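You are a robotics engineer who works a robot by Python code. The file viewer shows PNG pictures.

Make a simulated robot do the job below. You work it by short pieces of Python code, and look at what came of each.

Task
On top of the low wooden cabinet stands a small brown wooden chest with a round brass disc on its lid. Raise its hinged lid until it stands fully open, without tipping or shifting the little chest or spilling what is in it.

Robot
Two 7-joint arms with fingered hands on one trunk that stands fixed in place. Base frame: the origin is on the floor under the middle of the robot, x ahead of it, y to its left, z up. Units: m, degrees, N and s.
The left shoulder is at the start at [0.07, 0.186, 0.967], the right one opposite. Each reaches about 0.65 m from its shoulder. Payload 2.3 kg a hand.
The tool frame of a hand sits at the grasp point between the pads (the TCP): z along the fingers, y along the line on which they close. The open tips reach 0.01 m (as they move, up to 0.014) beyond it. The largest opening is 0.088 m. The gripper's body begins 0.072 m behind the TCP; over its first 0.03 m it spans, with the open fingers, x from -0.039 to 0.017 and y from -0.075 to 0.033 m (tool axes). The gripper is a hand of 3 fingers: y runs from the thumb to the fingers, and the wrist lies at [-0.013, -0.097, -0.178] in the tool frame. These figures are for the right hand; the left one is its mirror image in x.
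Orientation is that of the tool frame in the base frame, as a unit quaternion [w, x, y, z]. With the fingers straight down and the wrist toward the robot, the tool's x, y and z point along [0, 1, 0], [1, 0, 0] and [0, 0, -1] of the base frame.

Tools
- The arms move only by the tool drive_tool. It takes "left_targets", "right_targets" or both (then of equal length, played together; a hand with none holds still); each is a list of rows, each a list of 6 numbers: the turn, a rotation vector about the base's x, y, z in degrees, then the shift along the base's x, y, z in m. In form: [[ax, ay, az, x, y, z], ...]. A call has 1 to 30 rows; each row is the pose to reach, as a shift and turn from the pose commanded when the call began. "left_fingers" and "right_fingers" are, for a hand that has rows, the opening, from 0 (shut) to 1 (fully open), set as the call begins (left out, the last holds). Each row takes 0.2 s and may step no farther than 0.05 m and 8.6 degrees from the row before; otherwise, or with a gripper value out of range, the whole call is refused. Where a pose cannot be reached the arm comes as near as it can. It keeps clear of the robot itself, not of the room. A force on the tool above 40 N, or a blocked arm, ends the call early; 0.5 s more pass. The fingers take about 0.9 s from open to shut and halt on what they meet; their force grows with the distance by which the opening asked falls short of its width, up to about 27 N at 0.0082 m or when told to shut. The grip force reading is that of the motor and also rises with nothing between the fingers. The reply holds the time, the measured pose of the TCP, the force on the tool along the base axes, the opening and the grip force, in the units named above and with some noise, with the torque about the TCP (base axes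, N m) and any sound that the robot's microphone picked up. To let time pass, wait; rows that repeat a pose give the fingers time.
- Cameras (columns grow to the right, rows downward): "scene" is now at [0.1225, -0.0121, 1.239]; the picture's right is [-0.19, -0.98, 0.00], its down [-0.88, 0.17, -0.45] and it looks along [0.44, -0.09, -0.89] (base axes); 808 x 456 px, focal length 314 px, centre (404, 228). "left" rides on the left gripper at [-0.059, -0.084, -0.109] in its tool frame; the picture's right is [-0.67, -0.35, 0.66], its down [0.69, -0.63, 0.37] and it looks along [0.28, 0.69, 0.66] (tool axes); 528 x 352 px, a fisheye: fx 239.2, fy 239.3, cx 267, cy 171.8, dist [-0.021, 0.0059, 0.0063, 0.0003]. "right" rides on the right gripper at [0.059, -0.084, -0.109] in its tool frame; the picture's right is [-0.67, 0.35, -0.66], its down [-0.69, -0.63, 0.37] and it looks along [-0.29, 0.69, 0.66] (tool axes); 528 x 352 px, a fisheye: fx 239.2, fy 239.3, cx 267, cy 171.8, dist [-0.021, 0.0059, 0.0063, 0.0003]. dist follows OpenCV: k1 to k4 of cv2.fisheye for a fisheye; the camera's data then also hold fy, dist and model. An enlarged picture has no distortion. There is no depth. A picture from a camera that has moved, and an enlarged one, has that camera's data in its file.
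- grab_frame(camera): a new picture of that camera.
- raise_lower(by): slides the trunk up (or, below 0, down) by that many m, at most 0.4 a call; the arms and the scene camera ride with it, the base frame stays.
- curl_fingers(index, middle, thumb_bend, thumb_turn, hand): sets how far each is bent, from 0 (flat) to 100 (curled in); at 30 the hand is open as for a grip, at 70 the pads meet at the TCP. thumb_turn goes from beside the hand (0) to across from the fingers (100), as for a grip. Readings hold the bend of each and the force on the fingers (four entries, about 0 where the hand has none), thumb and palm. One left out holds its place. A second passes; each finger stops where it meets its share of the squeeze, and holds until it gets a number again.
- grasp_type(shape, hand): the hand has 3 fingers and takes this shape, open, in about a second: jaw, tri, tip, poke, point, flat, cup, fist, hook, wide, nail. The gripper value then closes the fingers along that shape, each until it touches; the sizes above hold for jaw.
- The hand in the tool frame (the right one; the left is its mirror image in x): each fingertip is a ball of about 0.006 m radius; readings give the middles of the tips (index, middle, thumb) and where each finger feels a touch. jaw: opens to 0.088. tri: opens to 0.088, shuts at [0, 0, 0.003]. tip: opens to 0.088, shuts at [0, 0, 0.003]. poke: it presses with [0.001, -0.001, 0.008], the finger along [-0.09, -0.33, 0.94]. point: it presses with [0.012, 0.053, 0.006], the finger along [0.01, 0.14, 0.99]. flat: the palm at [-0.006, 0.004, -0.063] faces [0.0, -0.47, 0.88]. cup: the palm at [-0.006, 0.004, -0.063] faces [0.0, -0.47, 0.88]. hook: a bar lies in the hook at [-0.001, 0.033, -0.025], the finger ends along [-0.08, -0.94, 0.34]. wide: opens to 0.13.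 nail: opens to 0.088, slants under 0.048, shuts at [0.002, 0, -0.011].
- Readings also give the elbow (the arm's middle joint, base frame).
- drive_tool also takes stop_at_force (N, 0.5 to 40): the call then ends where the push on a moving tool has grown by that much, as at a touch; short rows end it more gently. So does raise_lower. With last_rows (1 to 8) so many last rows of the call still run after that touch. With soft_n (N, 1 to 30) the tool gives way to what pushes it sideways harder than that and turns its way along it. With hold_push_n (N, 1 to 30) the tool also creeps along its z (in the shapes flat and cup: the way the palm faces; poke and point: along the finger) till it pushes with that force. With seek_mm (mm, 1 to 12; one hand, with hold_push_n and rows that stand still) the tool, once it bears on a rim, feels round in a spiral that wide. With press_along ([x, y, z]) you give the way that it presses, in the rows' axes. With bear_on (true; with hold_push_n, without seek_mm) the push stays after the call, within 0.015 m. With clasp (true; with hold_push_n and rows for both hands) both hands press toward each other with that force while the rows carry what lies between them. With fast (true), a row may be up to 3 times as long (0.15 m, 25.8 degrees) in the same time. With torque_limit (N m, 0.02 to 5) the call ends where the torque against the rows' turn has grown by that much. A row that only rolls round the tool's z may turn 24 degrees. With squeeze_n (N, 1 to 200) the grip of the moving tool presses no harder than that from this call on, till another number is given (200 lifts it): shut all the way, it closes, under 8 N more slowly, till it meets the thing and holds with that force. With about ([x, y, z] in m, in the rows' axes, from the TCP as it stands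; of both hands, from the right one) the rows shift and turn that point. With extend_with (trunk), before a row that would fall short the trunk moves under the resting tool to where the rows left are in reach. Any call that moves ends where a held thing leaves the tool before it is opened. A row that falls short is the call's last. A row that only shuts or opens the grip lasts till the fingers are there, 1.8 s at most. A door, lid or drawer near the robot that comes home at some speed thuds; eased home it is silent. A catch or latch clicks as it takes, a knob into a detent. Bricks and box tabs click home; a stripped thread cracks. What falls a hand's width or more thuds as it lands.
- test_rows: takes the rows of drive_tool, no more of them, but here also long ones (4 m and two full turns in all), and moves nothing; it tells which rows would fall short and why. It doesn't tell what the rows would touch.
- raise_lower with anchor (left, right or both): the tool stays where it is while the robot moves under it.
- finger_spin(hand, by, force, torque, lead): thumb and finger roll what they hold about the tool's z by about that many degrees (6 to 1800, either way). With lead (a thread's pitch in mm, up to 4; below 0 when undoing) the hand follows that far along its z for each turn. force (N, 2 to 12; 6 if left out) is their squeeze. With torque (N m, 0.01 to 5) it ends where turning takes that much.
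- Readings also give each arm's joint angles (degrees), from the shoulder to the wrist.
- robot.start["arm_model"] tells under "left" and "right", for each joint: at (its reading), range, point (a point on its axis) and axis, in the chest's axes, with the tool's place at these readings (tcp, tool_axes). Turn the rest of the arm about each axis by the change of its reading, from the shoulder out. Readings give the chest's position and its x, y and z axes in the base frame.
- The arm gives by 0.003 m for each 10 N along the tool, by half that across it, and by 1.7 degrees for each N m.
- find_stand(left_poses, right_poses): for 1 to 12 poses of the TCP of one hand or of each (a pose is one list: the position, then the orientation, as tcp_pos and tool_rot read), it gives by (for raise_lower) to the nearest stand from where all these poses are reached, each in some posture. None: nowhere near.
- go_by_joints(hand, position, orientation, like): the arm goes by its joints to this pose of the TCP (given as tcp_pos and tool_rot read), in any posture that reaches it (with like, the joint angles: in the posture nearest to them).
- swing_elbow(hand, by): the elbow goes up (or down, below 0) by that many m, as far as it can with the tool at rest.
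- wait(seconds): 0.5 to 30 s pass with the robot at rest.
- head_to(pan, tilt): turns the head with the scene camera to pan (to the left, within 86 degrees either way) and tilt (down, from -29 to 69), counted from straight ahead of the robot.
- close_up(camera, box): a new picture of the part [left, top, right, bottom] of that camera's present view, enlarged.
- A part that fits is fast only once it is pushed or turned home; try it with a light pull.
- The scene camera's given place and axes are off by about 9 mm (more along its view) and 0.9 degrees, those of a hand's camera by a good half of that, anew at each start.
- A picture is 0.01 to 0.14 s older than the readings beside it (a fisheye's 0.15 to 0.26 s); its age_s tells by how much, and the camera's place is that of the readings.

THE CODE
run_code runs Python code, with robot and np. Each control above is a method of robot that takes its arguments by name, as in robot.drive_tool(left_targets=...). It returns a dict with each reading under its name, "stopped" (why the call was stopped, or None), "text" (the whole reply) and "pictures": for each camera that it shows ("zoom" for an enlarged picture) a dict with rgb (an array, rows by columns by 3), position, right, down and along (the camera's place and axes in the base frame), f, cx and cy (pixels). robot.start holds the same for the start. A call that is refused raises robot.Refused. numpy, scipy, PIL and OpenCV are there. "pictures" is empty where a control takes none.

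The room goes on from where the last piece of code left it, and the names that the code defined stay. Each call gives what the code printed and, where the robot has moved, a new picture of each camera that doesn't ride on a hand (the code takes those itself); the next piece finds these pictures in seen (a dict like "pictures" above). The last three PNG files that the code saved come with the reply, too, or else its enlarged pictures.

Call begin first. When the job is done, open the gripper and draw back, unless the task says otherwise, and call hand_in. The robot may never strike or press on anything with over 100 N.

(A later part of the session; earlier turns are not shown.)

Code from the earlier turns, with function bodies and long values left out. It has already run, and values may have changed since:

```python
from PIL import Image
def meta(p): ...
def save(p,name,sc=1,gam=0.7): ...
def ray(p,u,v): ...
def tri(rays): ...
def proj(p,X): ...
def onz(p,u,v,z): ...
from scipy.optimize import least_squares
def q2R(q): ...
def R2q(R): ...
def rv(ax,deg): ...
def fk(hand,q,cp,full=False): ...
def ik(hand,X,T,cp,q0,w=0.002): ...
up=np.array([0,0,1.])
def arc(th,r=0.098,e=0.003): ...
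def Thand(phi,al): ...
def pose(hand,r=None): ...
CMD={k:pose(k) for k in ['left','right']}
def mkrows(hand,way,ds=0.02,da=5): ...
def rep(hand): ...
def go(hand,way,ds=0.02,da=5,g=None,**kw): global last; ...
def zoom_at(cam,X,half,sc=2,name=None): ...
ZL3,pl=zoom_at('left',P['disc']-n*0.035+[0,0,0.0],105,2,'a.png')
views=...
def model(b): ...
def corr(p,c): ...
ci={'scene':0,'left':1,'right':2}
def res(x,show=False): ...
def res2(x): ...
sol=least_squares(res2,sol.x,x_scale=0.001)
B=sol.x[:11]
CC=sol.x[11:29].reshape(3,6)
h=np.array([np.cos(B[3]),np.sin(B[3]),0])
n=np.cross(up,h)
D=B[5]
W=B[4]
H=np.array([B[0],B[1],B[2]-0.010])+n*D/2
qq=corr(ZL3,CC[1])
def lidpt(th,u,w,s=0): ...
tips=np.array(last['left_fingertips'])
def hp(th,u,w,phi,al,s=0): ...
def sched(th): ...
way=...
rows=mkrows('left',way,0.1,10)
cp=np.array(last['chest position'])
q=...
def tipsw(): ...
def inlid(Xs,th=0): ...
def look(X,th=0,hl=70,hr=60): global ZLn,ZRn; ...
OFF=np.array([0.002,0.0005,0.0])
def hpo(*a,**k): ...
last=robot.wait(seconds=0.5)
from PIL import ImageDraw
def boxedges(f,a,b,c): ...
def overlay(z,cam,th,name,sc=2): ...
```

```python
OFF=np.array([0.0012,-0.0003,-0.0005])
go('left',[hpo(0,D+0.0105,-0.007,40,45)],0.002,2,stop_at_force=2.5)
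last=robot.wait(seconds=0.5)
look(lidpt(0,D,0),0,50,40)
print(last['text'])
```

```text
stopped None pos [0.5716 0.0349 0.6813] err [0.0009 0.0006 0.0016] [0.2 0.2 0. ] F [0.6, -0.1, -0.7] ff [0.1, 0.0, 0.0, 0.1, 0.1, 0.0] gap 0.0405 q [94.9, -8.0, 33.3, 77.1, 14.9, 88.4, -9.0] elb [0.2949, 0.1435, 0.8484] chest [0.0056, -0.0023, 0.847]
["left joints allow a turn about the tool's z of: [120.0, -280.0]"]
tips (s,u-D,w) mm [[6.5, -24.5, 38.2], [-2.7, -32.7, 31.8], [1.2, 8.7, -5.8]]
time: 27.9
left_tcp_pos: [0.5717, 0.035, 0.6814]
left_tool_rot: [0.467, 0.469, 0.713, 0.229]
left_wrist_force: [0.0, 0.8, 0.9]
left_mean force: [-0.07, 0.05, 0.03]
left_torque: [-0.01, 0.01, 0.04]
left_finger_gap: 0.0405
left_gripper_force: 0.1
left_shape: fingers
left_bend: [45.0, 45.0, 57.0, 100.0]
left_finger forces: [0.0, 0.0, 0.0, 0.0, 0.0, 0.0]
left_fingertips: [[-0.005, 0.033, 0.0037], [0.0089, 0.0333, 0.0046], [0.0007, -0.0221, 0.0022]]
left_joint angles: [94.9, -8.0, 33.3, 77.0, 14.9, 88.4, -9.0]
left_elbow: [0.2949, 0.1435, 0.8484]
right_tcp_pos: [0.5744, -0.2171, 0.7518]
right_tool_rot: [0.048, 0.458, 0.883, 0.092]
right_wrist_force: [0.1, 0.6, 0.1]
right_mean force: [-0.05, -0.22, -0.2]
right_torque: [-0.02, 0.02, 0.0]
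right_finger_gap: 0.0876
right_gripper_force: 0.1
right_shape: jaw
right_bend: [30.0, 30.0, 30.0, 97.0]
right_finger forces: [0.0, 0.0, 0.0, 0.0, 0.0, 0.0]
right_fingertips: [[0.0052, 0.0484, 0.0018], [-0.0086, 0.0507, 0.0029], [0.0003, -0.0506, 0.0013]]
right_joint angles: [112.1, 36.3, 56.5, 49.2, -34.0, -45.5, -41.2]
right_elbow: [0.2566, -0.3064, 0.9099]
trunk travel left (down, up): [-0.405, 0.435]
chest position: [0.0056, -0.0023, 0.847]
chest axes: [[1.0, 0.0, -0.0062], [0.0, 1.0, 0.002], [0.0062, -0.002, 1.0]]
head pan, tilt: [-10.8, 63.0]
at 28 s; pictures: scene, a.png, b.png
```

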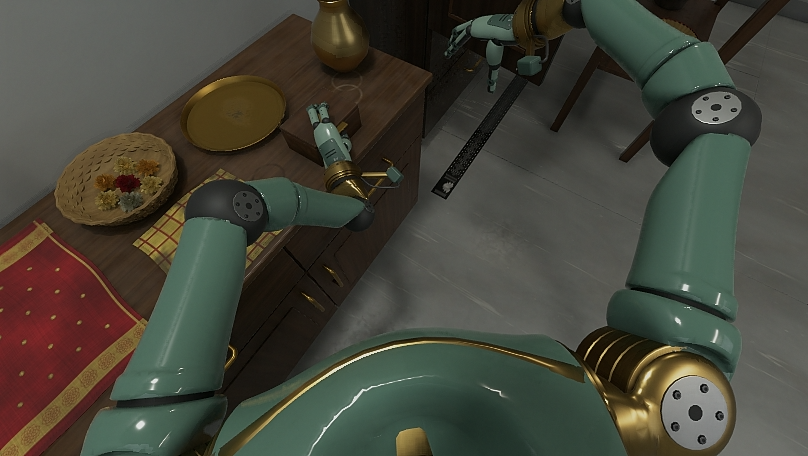

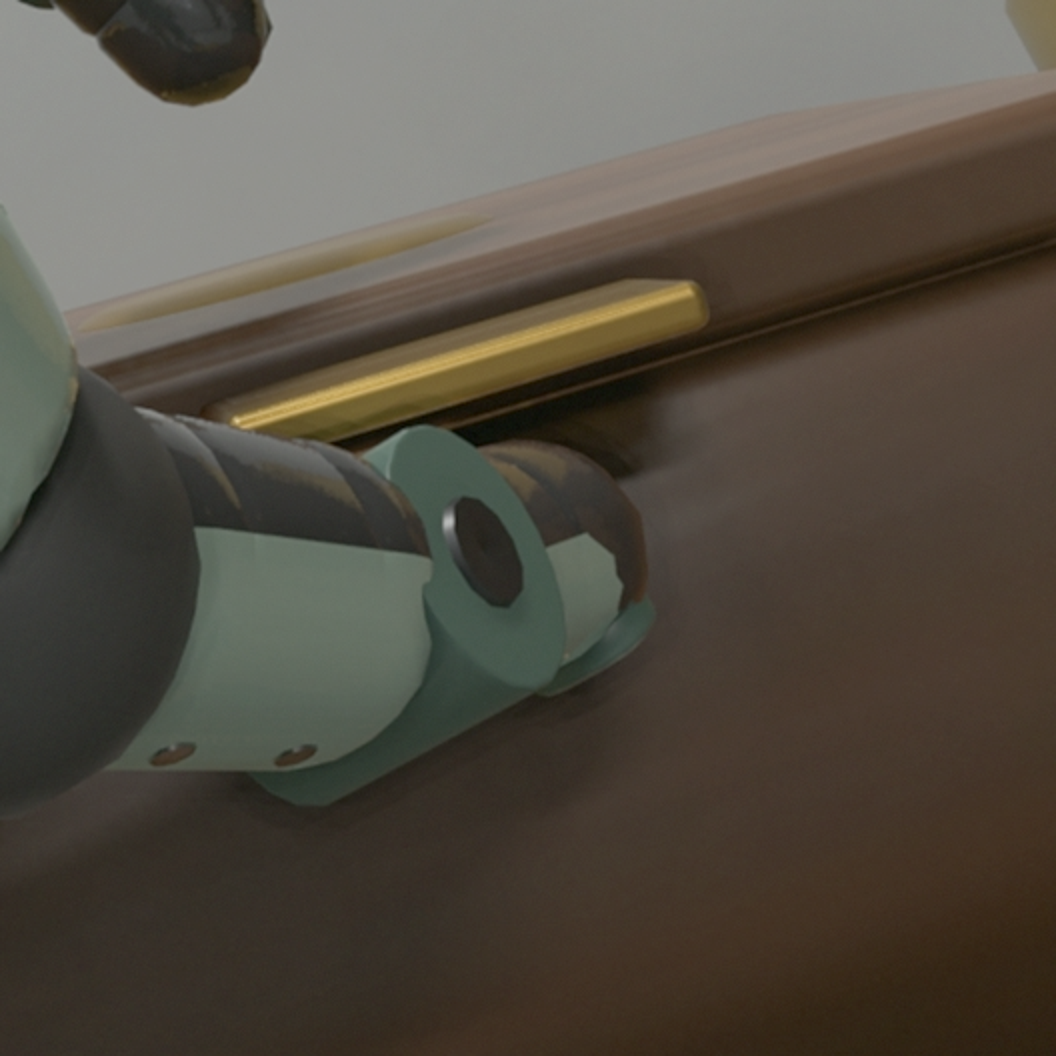

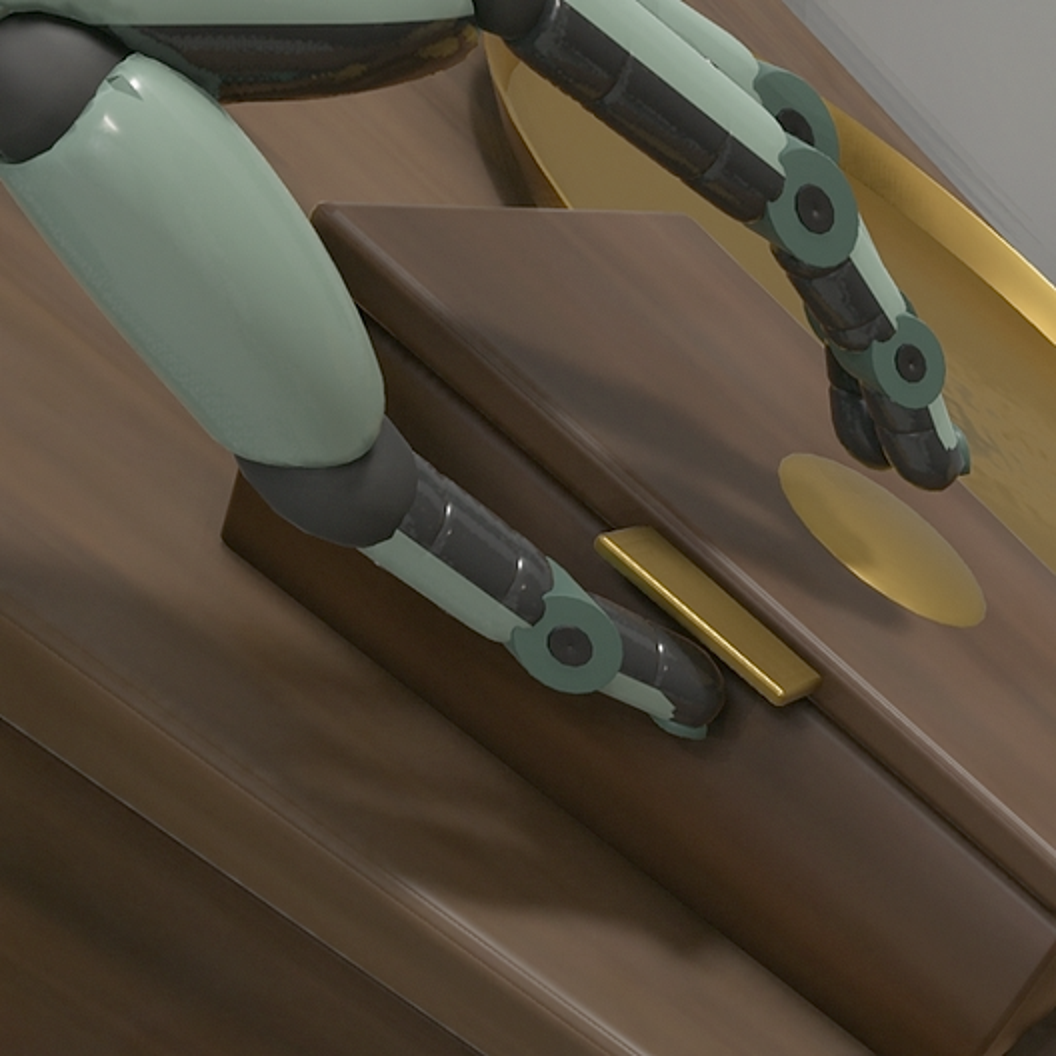

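```python
REF=robot.close_up(camera='right',box=[85,0,215,115])['pictures']['zoom']
OFF=np.array([0.0,-0.0008,-0.001])
def felt():
    global last
    last=robot.wait(seconds=1.0)
    print('mean F',last['left_mean force'],'ff',last['left_finger forces'],{k:v for k,v in last.items() if 'touch' in k or 'sound' in k})
def check(th,name='c.png'):
    z=robot.close_up(camera='right',box=[85,0,215,115])['pictures']['zoom'];overlay(z,'right',th,name);return z
go('left',[hpo(0,D+0.0098,-0.003,40,45)]+[hpo(th,D+0.0098,-0.003,*sched(th)) for th in (5,10)],0.002,1.5,stop_at_force=3.5)
felt()
ZLn,_=zoom_at('left',lidpt(10,D,0),70,2,'a.png')
print((inlid(tipsw(),10)*1000).round(1))
z=check(10)
```

```text
stopped None pos [0.5716 0.036  0.7   ] err [-0.0005 -0.0006  0.0013] [0.2 0.1 0.1] F [0.5, -0.1, 0.0] ff [0.0, 0.1, 0.0, 0.0, 0.4, 0.0] gap 0.0411 q [101.3, -3.7, 37.3, 84.1, 17.3, 84.3, -7.9] elb [0.2989, 0.1589, 0.8732] chest [0.0056, -0.0022, 0.847]
["left joints allow a turn about the tool's z of: [150.0, -280.0]"]
mean F [-0.14, 0.29, -0.09] ff [0.0, 0.0, 0.0, 0.1, 0.3, 0.0] {}
[[  5.7 -19.3  42.9]
 [ -3.2 -28.1  36.8]
 [  2.3  11.1  -4.1]]
at 31 s; pictures: scene, a.png, c.png
```

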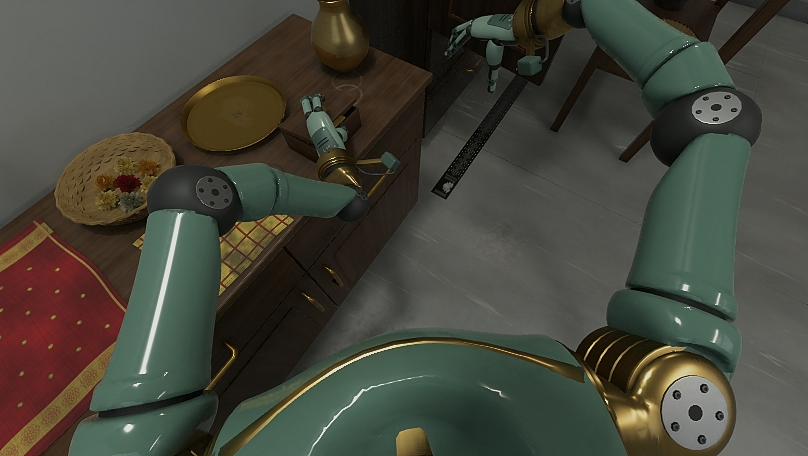

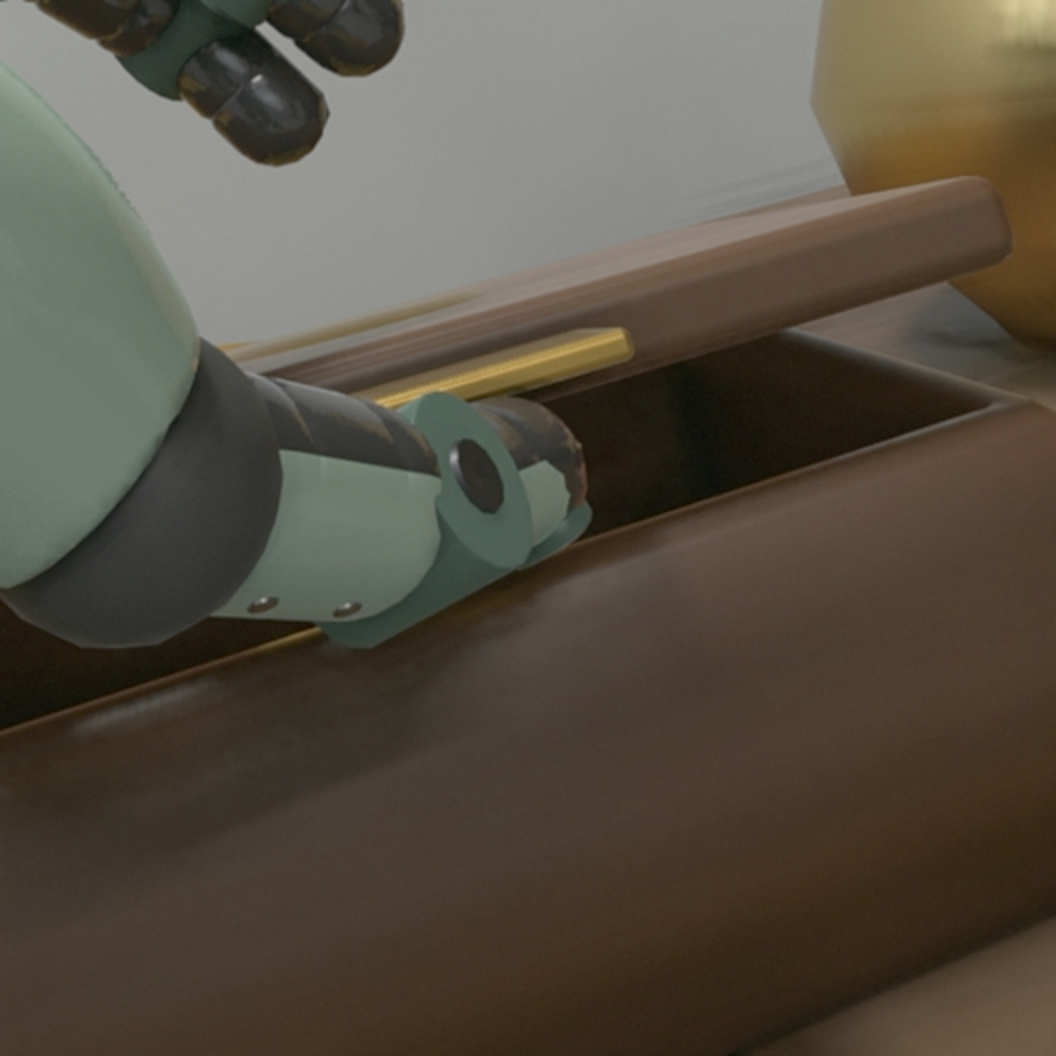

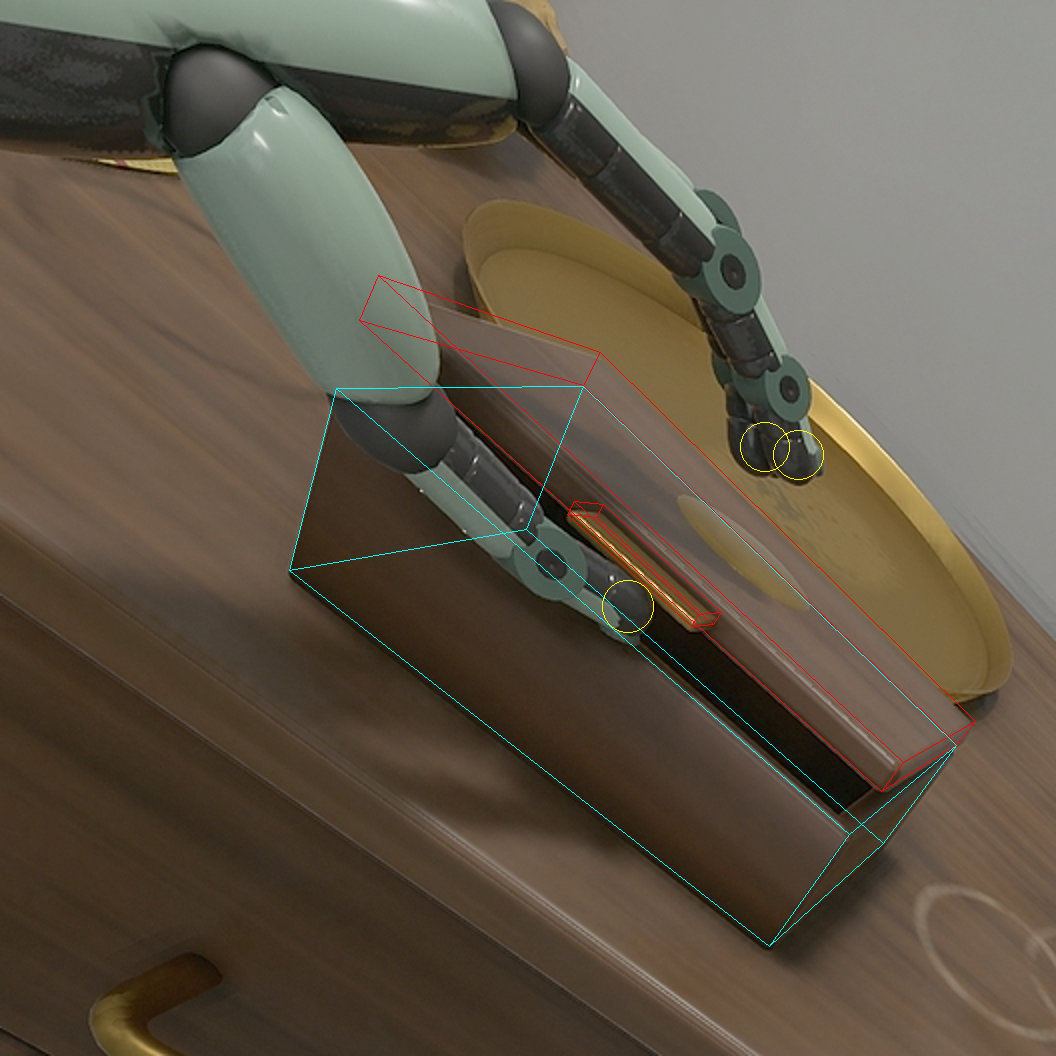

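```python
tips=np.array(last['left_fingertips']);print(tips)
OFF=np.array([0.0004,0.0,-0.001])
go('left',[hpo(th,D+0.0092,-0.003,*sched(th)) for th in (15,20,25,30)],0.003,1.5,stop_at_force=3.5)
felt()
ZLn,_=zoom_at('left',lidpt(30,D,0),70,2,'a.png');overlay(ZLn,'left',30,'a.png')
print((inlid(tipsw(),30)*1000).round(1))
z=check(30)
```

```text
[[-0.005   0.033   0.0037]
 [ 0.0089  0.0333  0.0046]
 [ 0.0001 -0.0229  0.0039]]
stopped None pos [0.5813 0.049  0.7288] err [-0.0006 -0.0004  0.0011] [0.  0.1 0.1] F [-0.2, -1.0, -1.2] ff [0.1, 0.1, 0.1, 0.0, 0.2, 0.1] gap 0.0409 q [109.8, 6.4, 42.8, 90.5, 21.0, 71.3, -6.1] elb [0.2929, 0.1969, 0.9061] chest [0.0057, -0.002, 0.847]
["left joints allow a turn about the tool's z of: [230.0, -360.0]"]
mean F [-0.08, -0.19, -0.19] ff [0.1, 0.0, 0.0, 0.1, 0.2, 0.1] {}
[[  3.1 -15.4  47. ]
 [ -5.2 -25.2  41.6]
 [  0.    9.5  -3.2]]
at 35 s; pictures: scene, a.png, c.png
```

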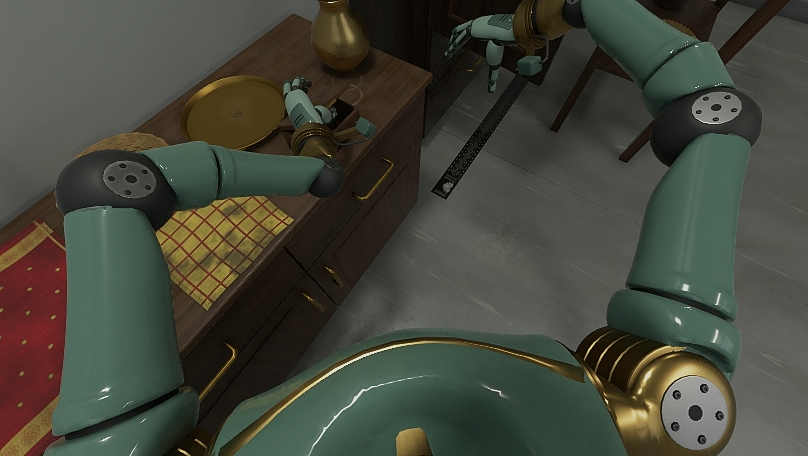

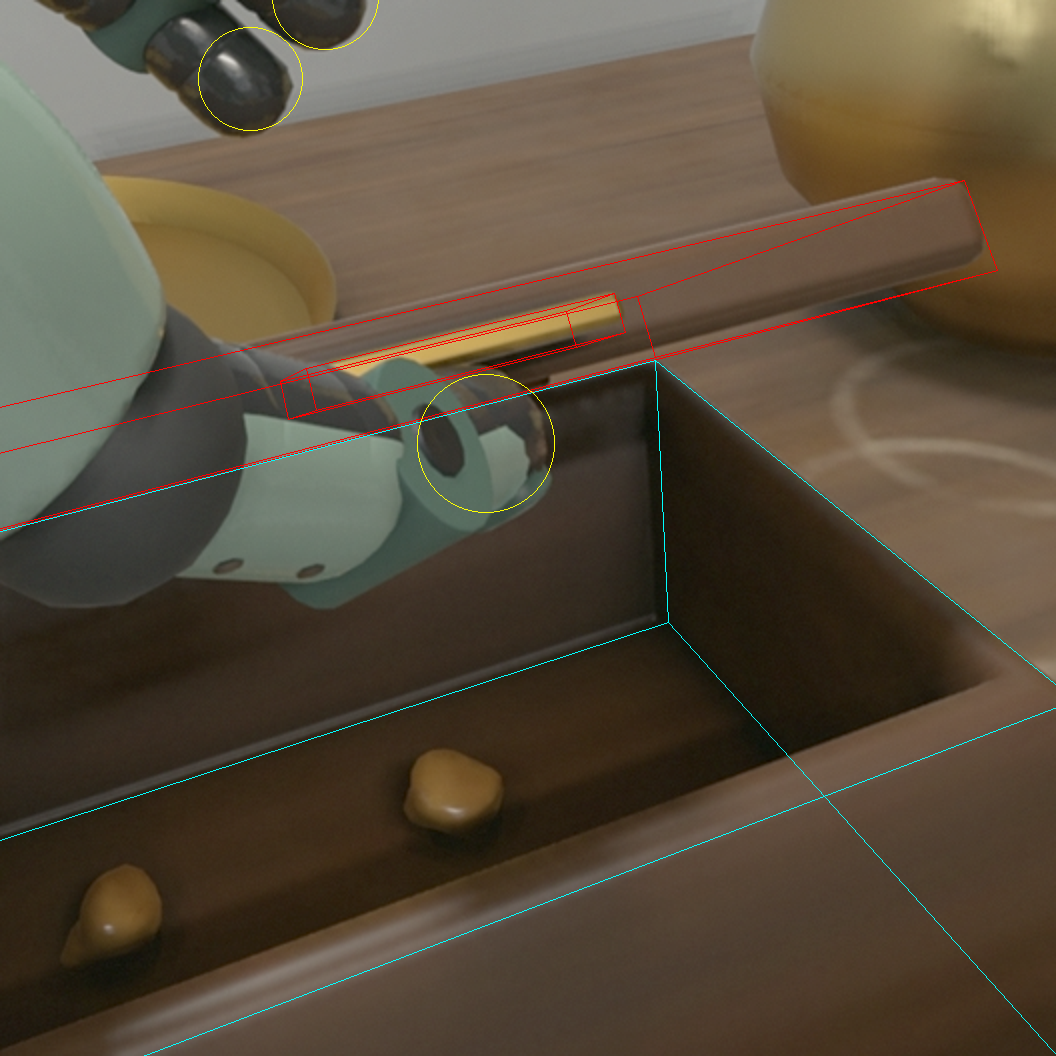

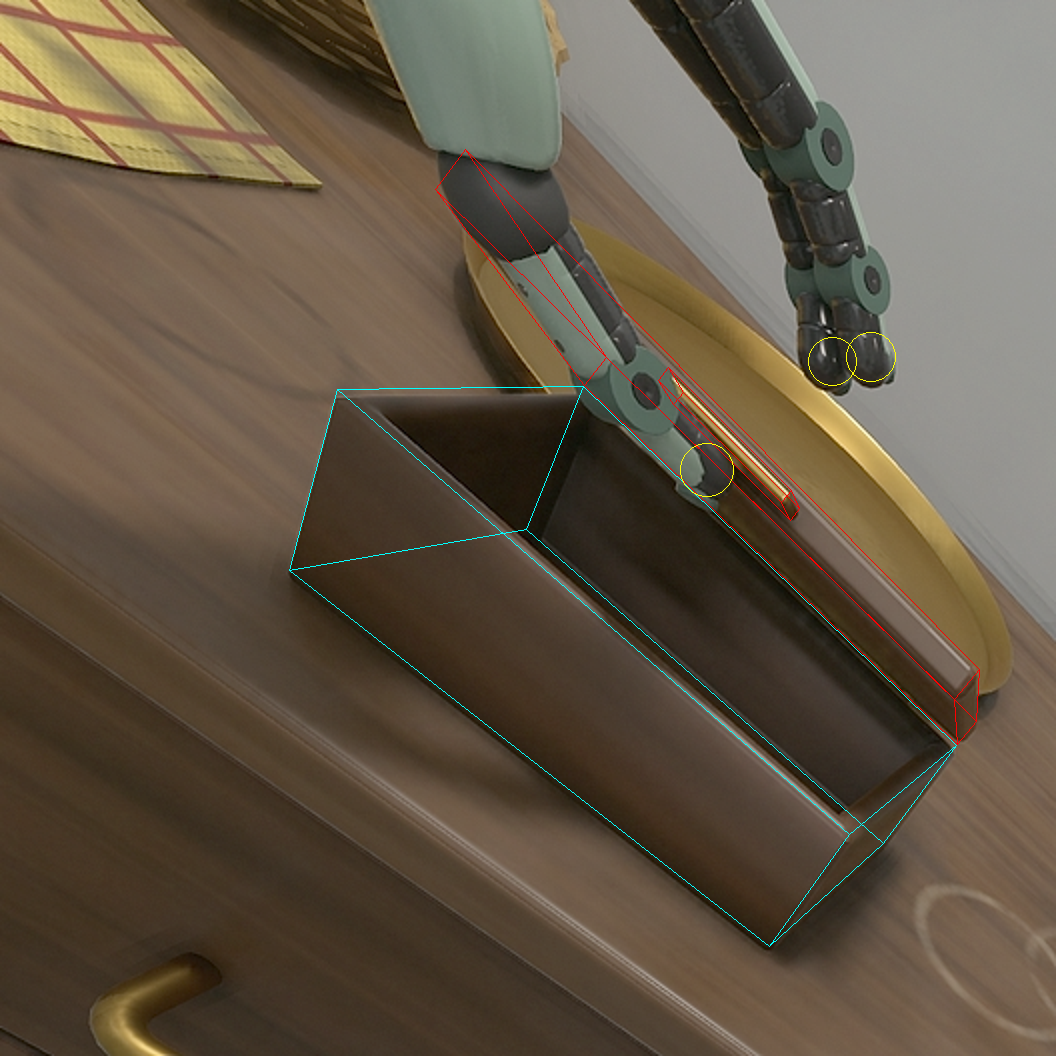

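```python
go('left',[hpo(th,D+0.0092,-0.003,*sched(th)) for th in (35,40,45,50,55)],0.003,1.5,stop_at_force=3.5)
felt()
ZLn,_=zoom_at('left',lidpt(55,D,0),70,2,'a.png');overlay(ZLn,'left',55,'a.png')
print((inlid(tipsw(),55)*1000).round(1))
z=check(55)
```

```text
stopped None pos [0.6033 0.0713 0.7537] err [-0.0001 -0.0001  0.0003] [ 0.4  0.1 -0.2] F [-0.1, 0.3, -0.8] ff [0.0, 0.1, 0.0, 0.0, 0.2, 0.0] gap 0.0409 q [114.5, 16.8, 47.2, 86.8, 30.1, 50.3, -9.1] elb [0.2807, 0.2387, 0.9273] chest [0.0054, -0.0022, 0.8477]
["left joints allow a turn about the tool's z of: [120.0, -80.0]"]
mean F [0.03, 0.08, -0.19] ff [0.0, 0.1, 0.1, 0.0, 0.1, 0.0] {}
[[  3.3  -9.1  49.9]
 [ -4.3 -20.1  45.7]
 [  0.1   8.5  -3.3]]
at 40 s; pictures: scene, a.png, c.png
```

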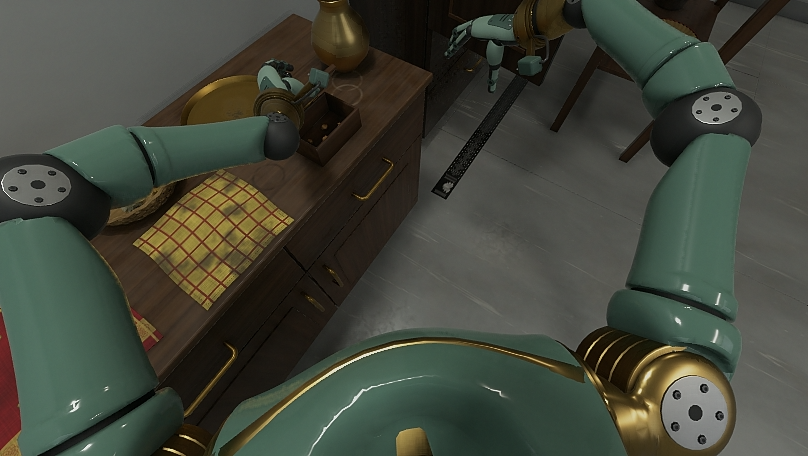

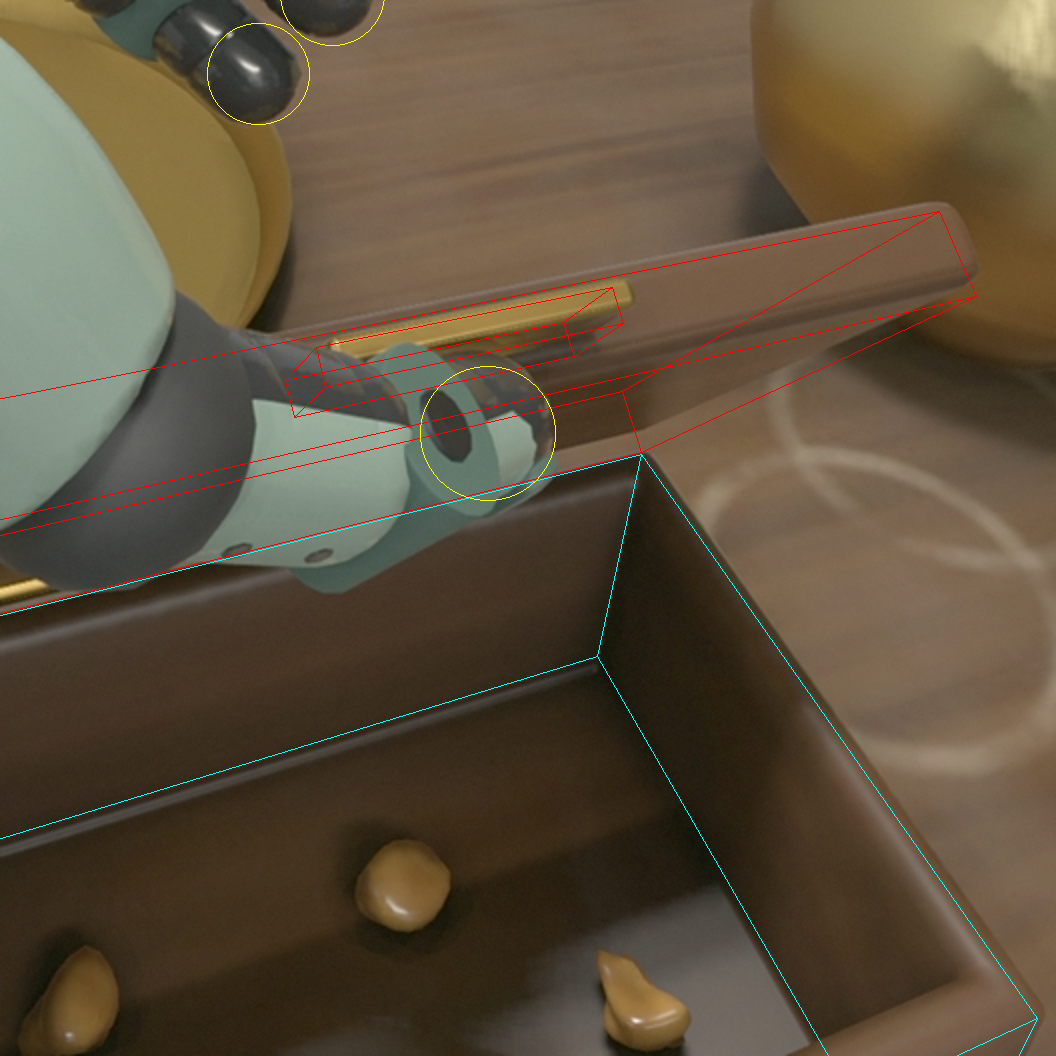

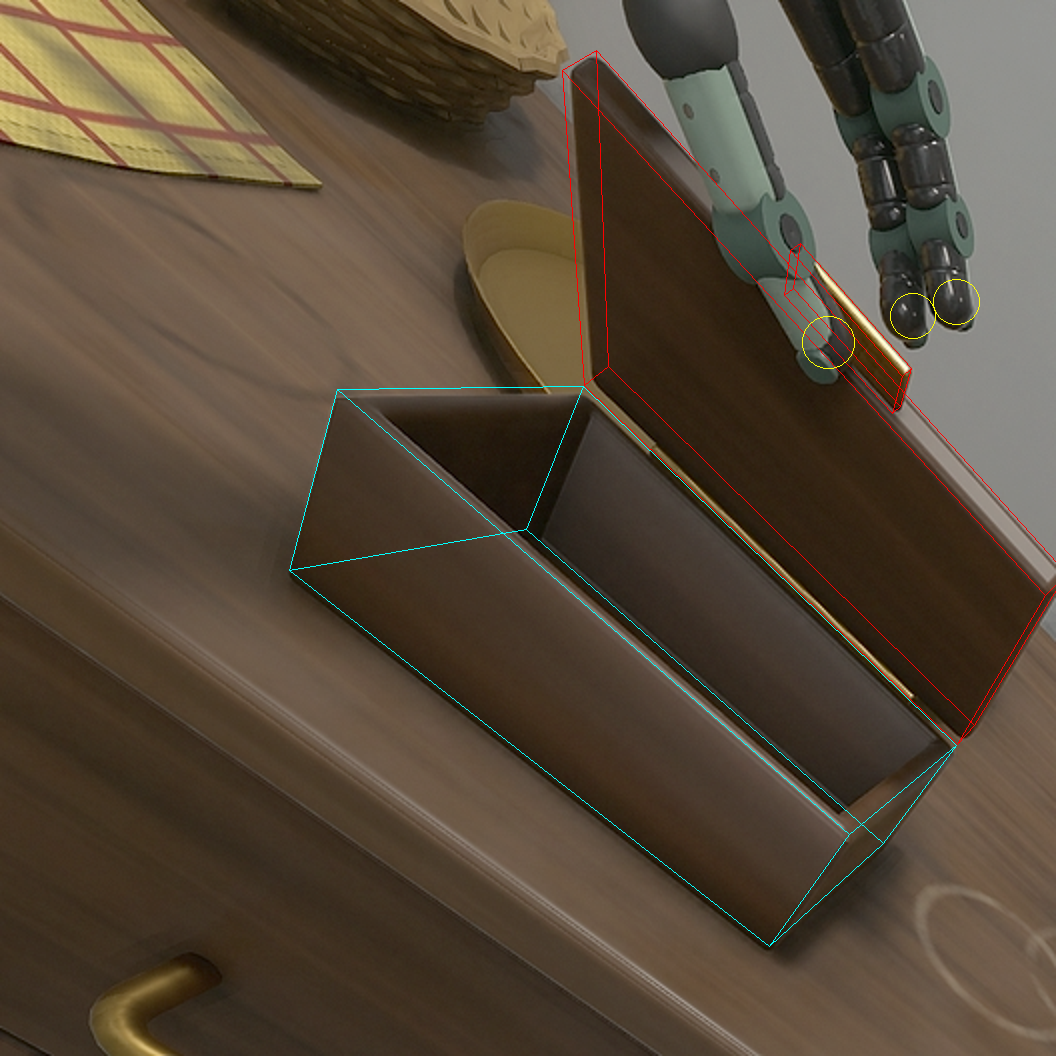

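```python
last=robot.curl_fingers(index=62,middle=62,hand='left')
print(last['left_fingertips'],last['left_finger forces']);print((inlid(tipsw(),55)*1000).round(1))
last=robot.curl_fingers(index=68,middle=68,hand='left')
print(last['left_fingertips'],last['left_finger forces']);print((inlid(tipsw(),55)*1000).round(1))
if max(last['left_finger forces'])<0.6:
    go('left',[hpo(th,D+0.0108,-0.003,*sched(th)) for th in (60,65,70,75)],0.003,1.5,stop_at_force=3)
felt()
ZLn,_=zoom_at('left',lidpt(75,D,0),70,2,'a.png');overlay(ZLn,'left',75,'a.png')
print((inlid(tipsw(),75)*1000).round(1))
def check(th,name='c.png'):
    z=robot.close_up(camera='right',box=[105,0,235,115])['pictures']['zoom'];overlay(z,'right',th,name);return z
z=check(75)
```

```text
[[-0.0057, 0.015, 0.0028], [0.009, 0.0144, 0.0043], [0.0001, -0.0229, 0.0039]] [0.0, 0.1, 0.0, 0.1, 0.3, 0.0]
[[  2.8  -1.2  33.7]
 [ -4.7 -12.7  28.3]
 [  0.1   8.5  -3.3]]
[[-0.0048, 0.0082, 0.0034], [0.0093, 0.0079, 0.0045], [0.0001, -0.0229, 0.0039]] [0.0, 0.0, 0.0, 0.1, 0.2, 0.0]
[[  2.8   0.5  27. ]
 [ -4.7 -10.5  22.2]
 [  0.1   8.5  -3.3]]
stopped None pos [0.6242 0.0936 0.7661] err [-0.0009  0.0002  0.0015] [ 0.1 -0.1 -0. ] F [1.0, -0.3, -0.8] ff [0.0, 0.2, 0.1, 0.0, 0.0, 0.0] gap 0.0149 q [115.3, 20.6, 47.6, 76.5, 46.3, 33.2, -17.6] elb [0.2785, 0.2487, 0.9262] chest [0.0055, -0.002, 0.8477]
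["left joints allow a turn about the tool's z of: [50.0, -50.0]"]
mean F [0.17, -0.39, -0.07] ff [0.1, 0.0, 0.0, 0.1, 0.0, 0.1] {}
[[ 1.7  6.7 27.9]
 [-5.1 -5.1 24.1]
 [-0.6 11.3 -3.2]]
at 46 s; pictures: scene, a.png, c.png
```

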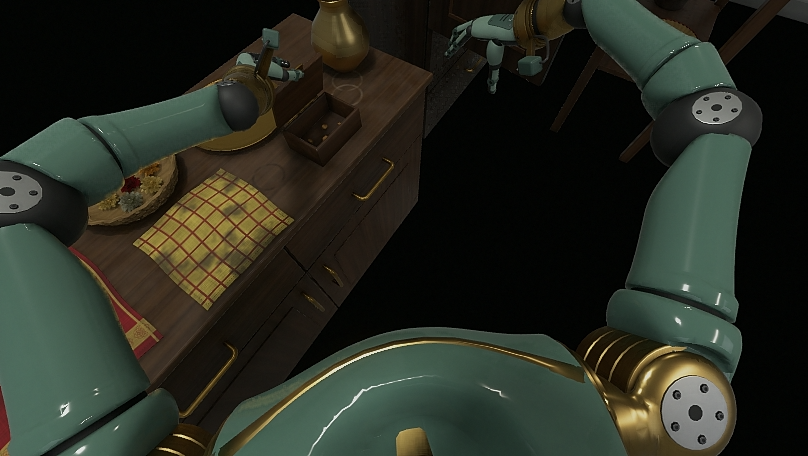

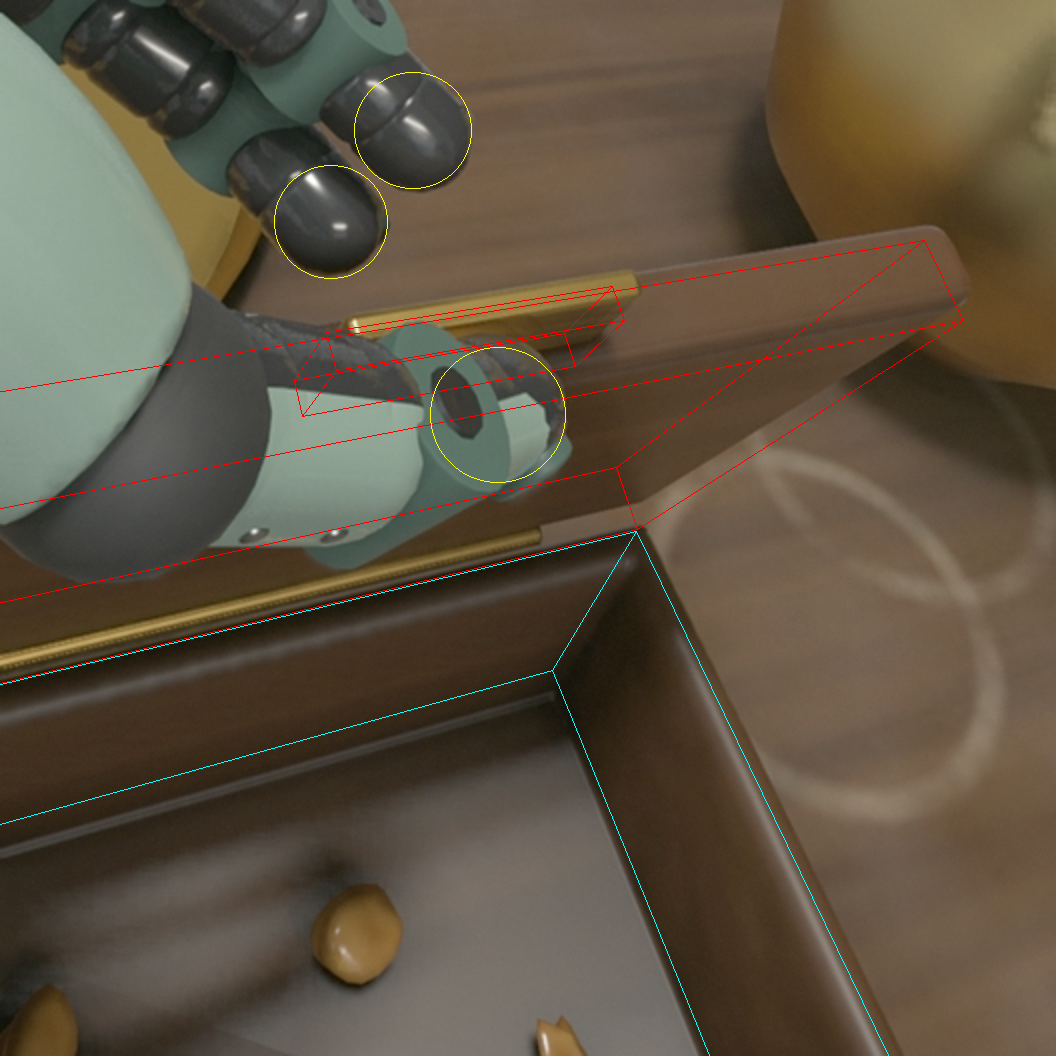

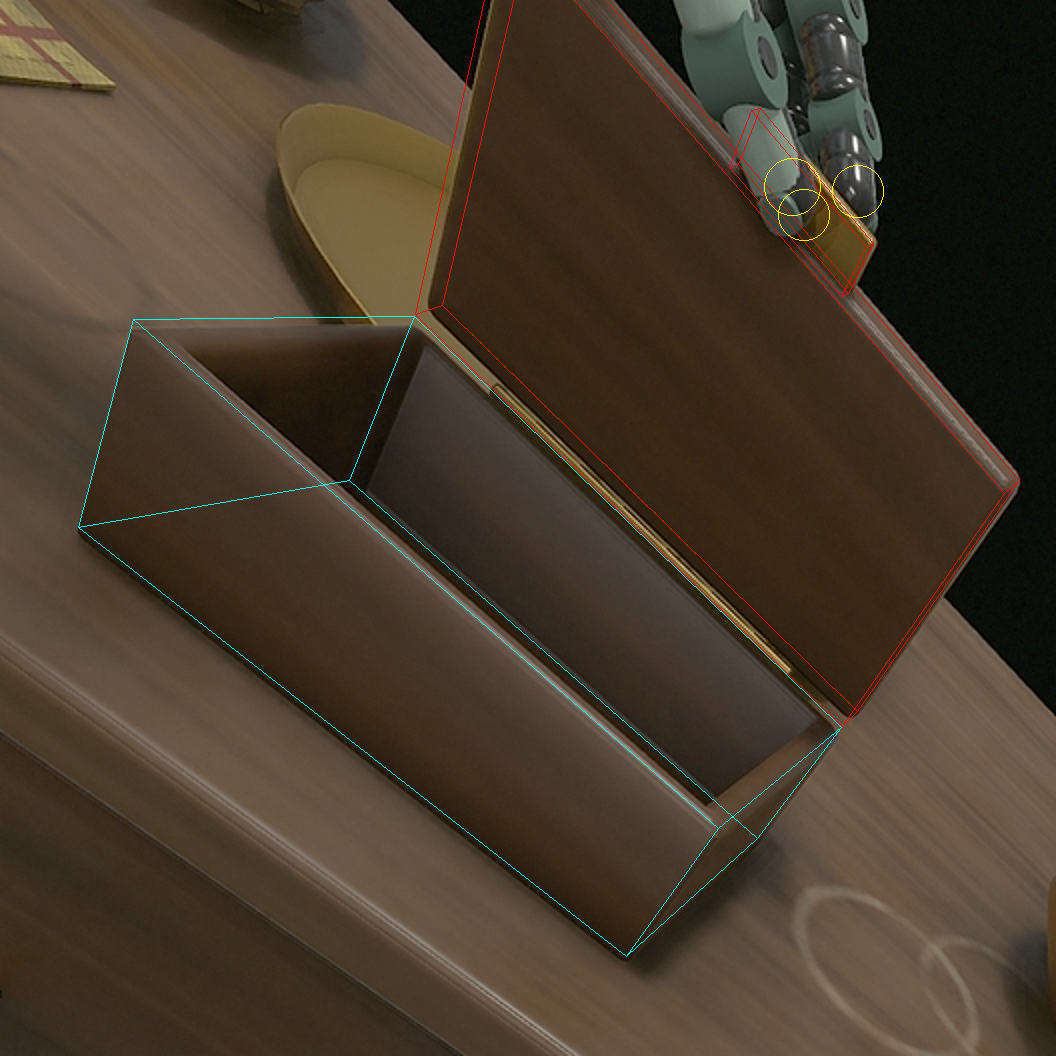

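```python
go('left',[hpo(th,D+0.0105,-0.003,*sched(th)) for th in (80,85,90)],0.002,1.2,stop_at_force=2.5)
felt()
ZLn,pl=zoom_at('left',lidpt(90,D,0),70,2,'a.png');overlay(ZLn,'left',90,'a.png')
print((inlid(tipsw(),90)*1000).round(1))
z=check(90)
```

```text
stopped None pos [0.6436 0.112  0.7666] err [0.0005 0.0004 0.0011] [ 0.4 -0.1 -0.1] F [-0.3, 0.4, 0.3] ff [0.0, 0.0, 0.0, 0.0, 0.0, 0.0] gap 0.0149 q [113.7, 19.8, 44.9, 65.1, 66.0, 22.3, -31.4] elb [0.278, 0.2466, 0.92] chest [0.0056, -0.0019, 0.8477]
["left joints allow a turn about the tool's z of: [0.0, -30.0]"]
mean F [-0.31, 0.07, 0.02] ff [0.1, 0.0, 0.0, 0.0, 0.1, 0.0] {}
[[ 2.5 10.4 29.3]
 [-3.8 -2.1 27.2]
 [ 0.4 10.4 -2.1]]
at 50 s; pictures: scene, a.png, c.png
```

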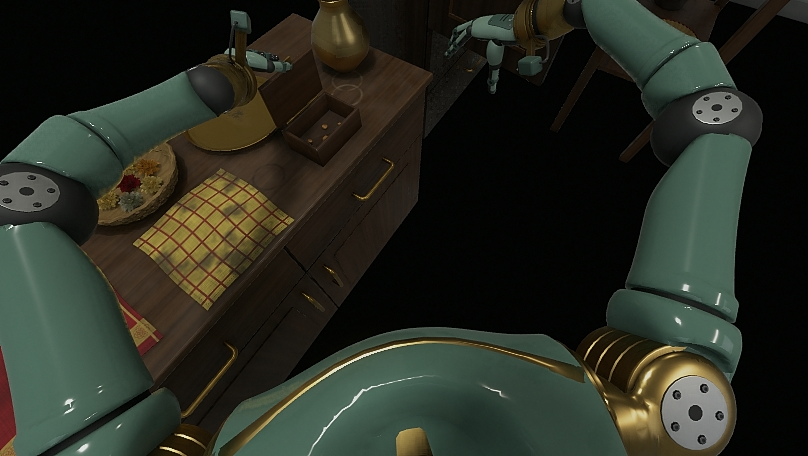

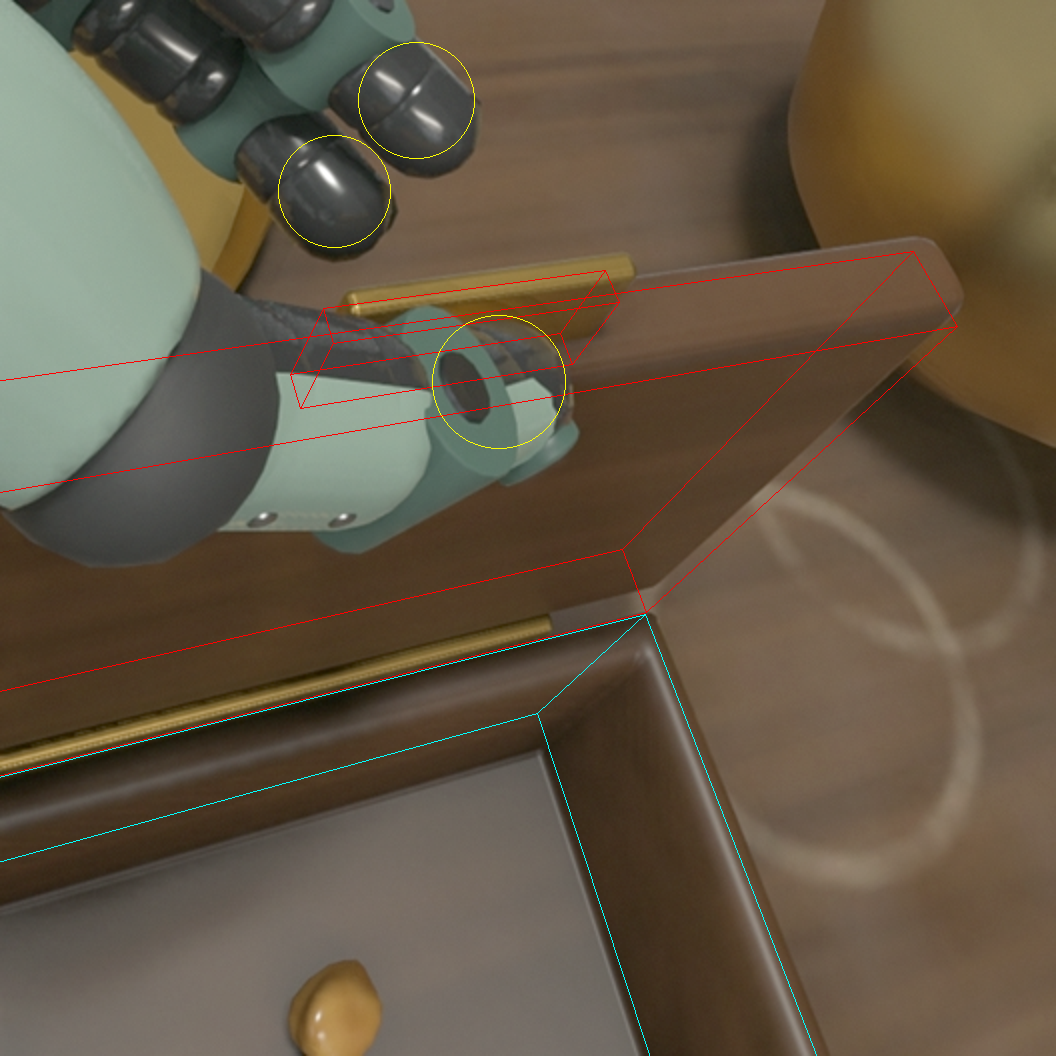

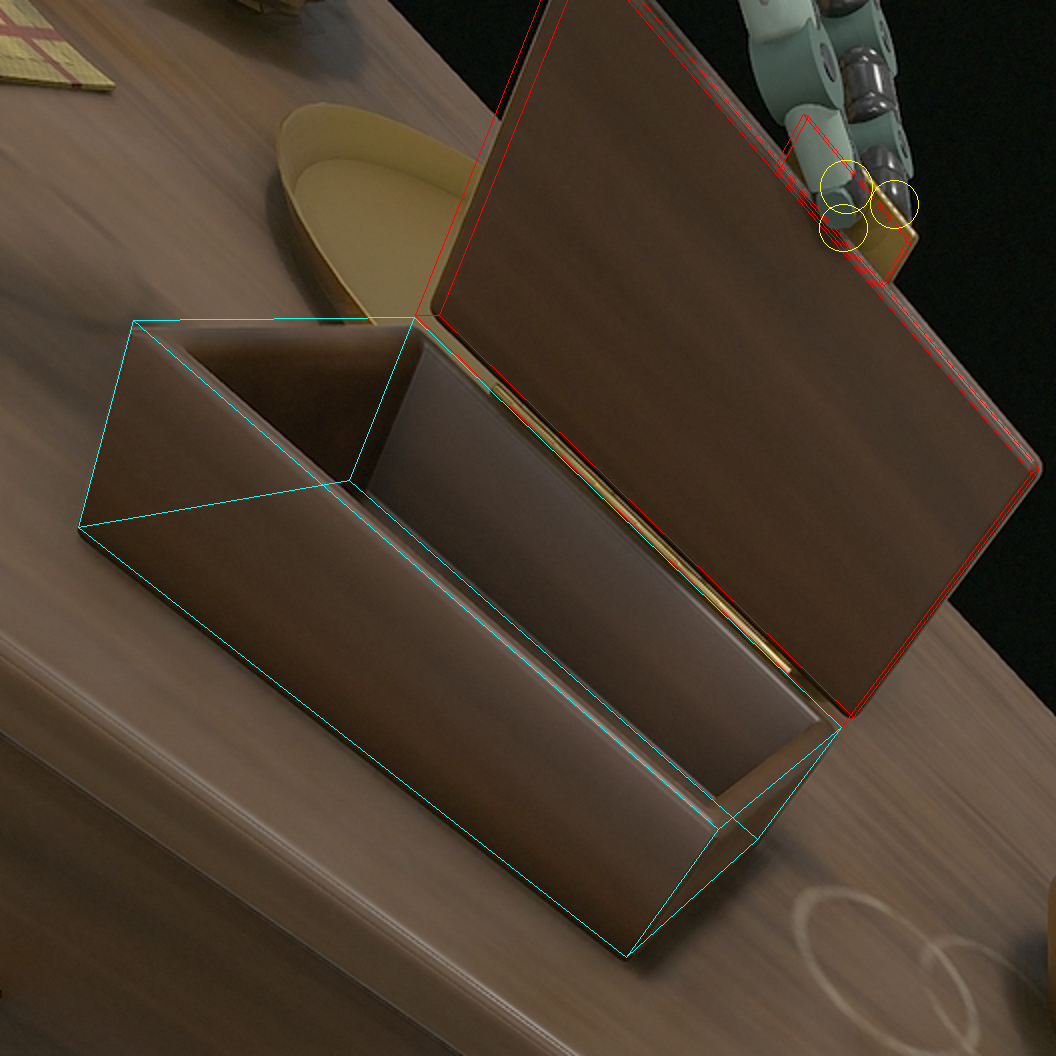

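```python
import cv2
def gray(z): return cv2.GaussianBlur(cv2.cvtColor(z['rgb'],cv2.COLOR_RGB2GRAY).astype(np.float32),(0,0),1)
def shift(z,ref,X,r=22,s=14):
    c=proj(corr(ref,CC[2]),X).round().astype(int)
    t=gray(ref)[c[1]-r:c[1]+r,c[0]-r:c[0]+r];g=gray(z)[c[1]-r-s:c[1]+r+s,c[0]-r-s:c[0]+r+s]
    m=cv2.matchTemplate(g,t,cv2.TM_CCOEFF_NORMED);j,i=np.unravel_index(m.argmax(),m.shape)
    return int(i-s),int(j-s)
M0=model(B)
def bodyshift():
    z=robot.close_up(camera='right',box=[85,0,215,115])['pictures']['zoom']
    return [shift(z,REF,M0[k]) for k in ('bFL','bFR')]
print(bodyshift())
def steps(ths,u=0.0105):
    global last,thn
    for th in ths:
        rows=mkrows('left',[hpo(th,D+u,-0.003,*sched(th))],0.0015,1)
        last=robot.drive_tool(left_targets=rows);CMD['left']=hpo(th,D+u,-0.003,*sched(th));thn=th
        f=[last['left_finger forces']]
        last=robot.wait(seconds=0.5);f.append(last['left_finger forces'])
        b=bodyshift()
        print(th,f,last['left_mean force'],b,(inlid(tipsw(),th)[2]*1000).round(1),last['left_joint angles'],[l for l in last['text'].split('\n') if 'sound' in l or 'hear' in l])
        if np.mean([x[4] for x in f])>0.25 or np.abs(b).max()>=2: print('halt');break
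steps([92,94,96,98])
ZLn,pl=zoom_at('left',lidpt(thn,D,0),70,2,'a.png');overlay(ZLn,'left',thn,'a.png')
z=check(thn)
```

```text
[(0, 0), (0, 0)]
92 [[0.0, 0.0, 0.0, 0.0, 0.1, 0.1], [0.0, 0.0, 0.0, 0.0, 0.1, 0.0]] [0.22, 0.39, -0.11] [(0, 0), (0, 0)] [ 0.1 10.2 -3.5] [113.3, 19.9, 44.8, 63.8, 68.7, 21.1, -33.6] []
94 [[0.0, 0.0, 0.0, 0.1, 0.0, 0.0], [0.0, 0.1, 0.0, 0.1, 0.0, 0.0]] [-0.03, 0.39, 0.03] [(0, 0), (0, 0)] [-0.9  9.3 -3.6] [112.8, 19.8, 44.6, 62.1, 72.2, 20.1, -36.9] []
96 [[0.0, 0.0, 0.0, 0.0, 0.0, 0.0], [0.0, 0.1, 0.0, 0.1, 0.0, 0.0]] [-0.33, 0.03, 0.33] [(0, 0), (0, 0)] [-0.   9.9 -3.7] [112.3, 19.7, 44.8, 60.9, 74.9, 19.7, -38.9] []
98 [[0.0, 0.0, 0.0, 0.0, 0.1, 0.1], [0.0, 0.1, 0.1, 0.0, 0.1, 0.0]] [0.21, 0.09, -0.41] [(0, 0), (0, 0)] [-1.4  9.9 -3.8] [111.4, 19.9, 45.4, 59.0, 79.3, 19.0, -43.5] []
at 56 s; pictures: scene, a.png, c.png
```

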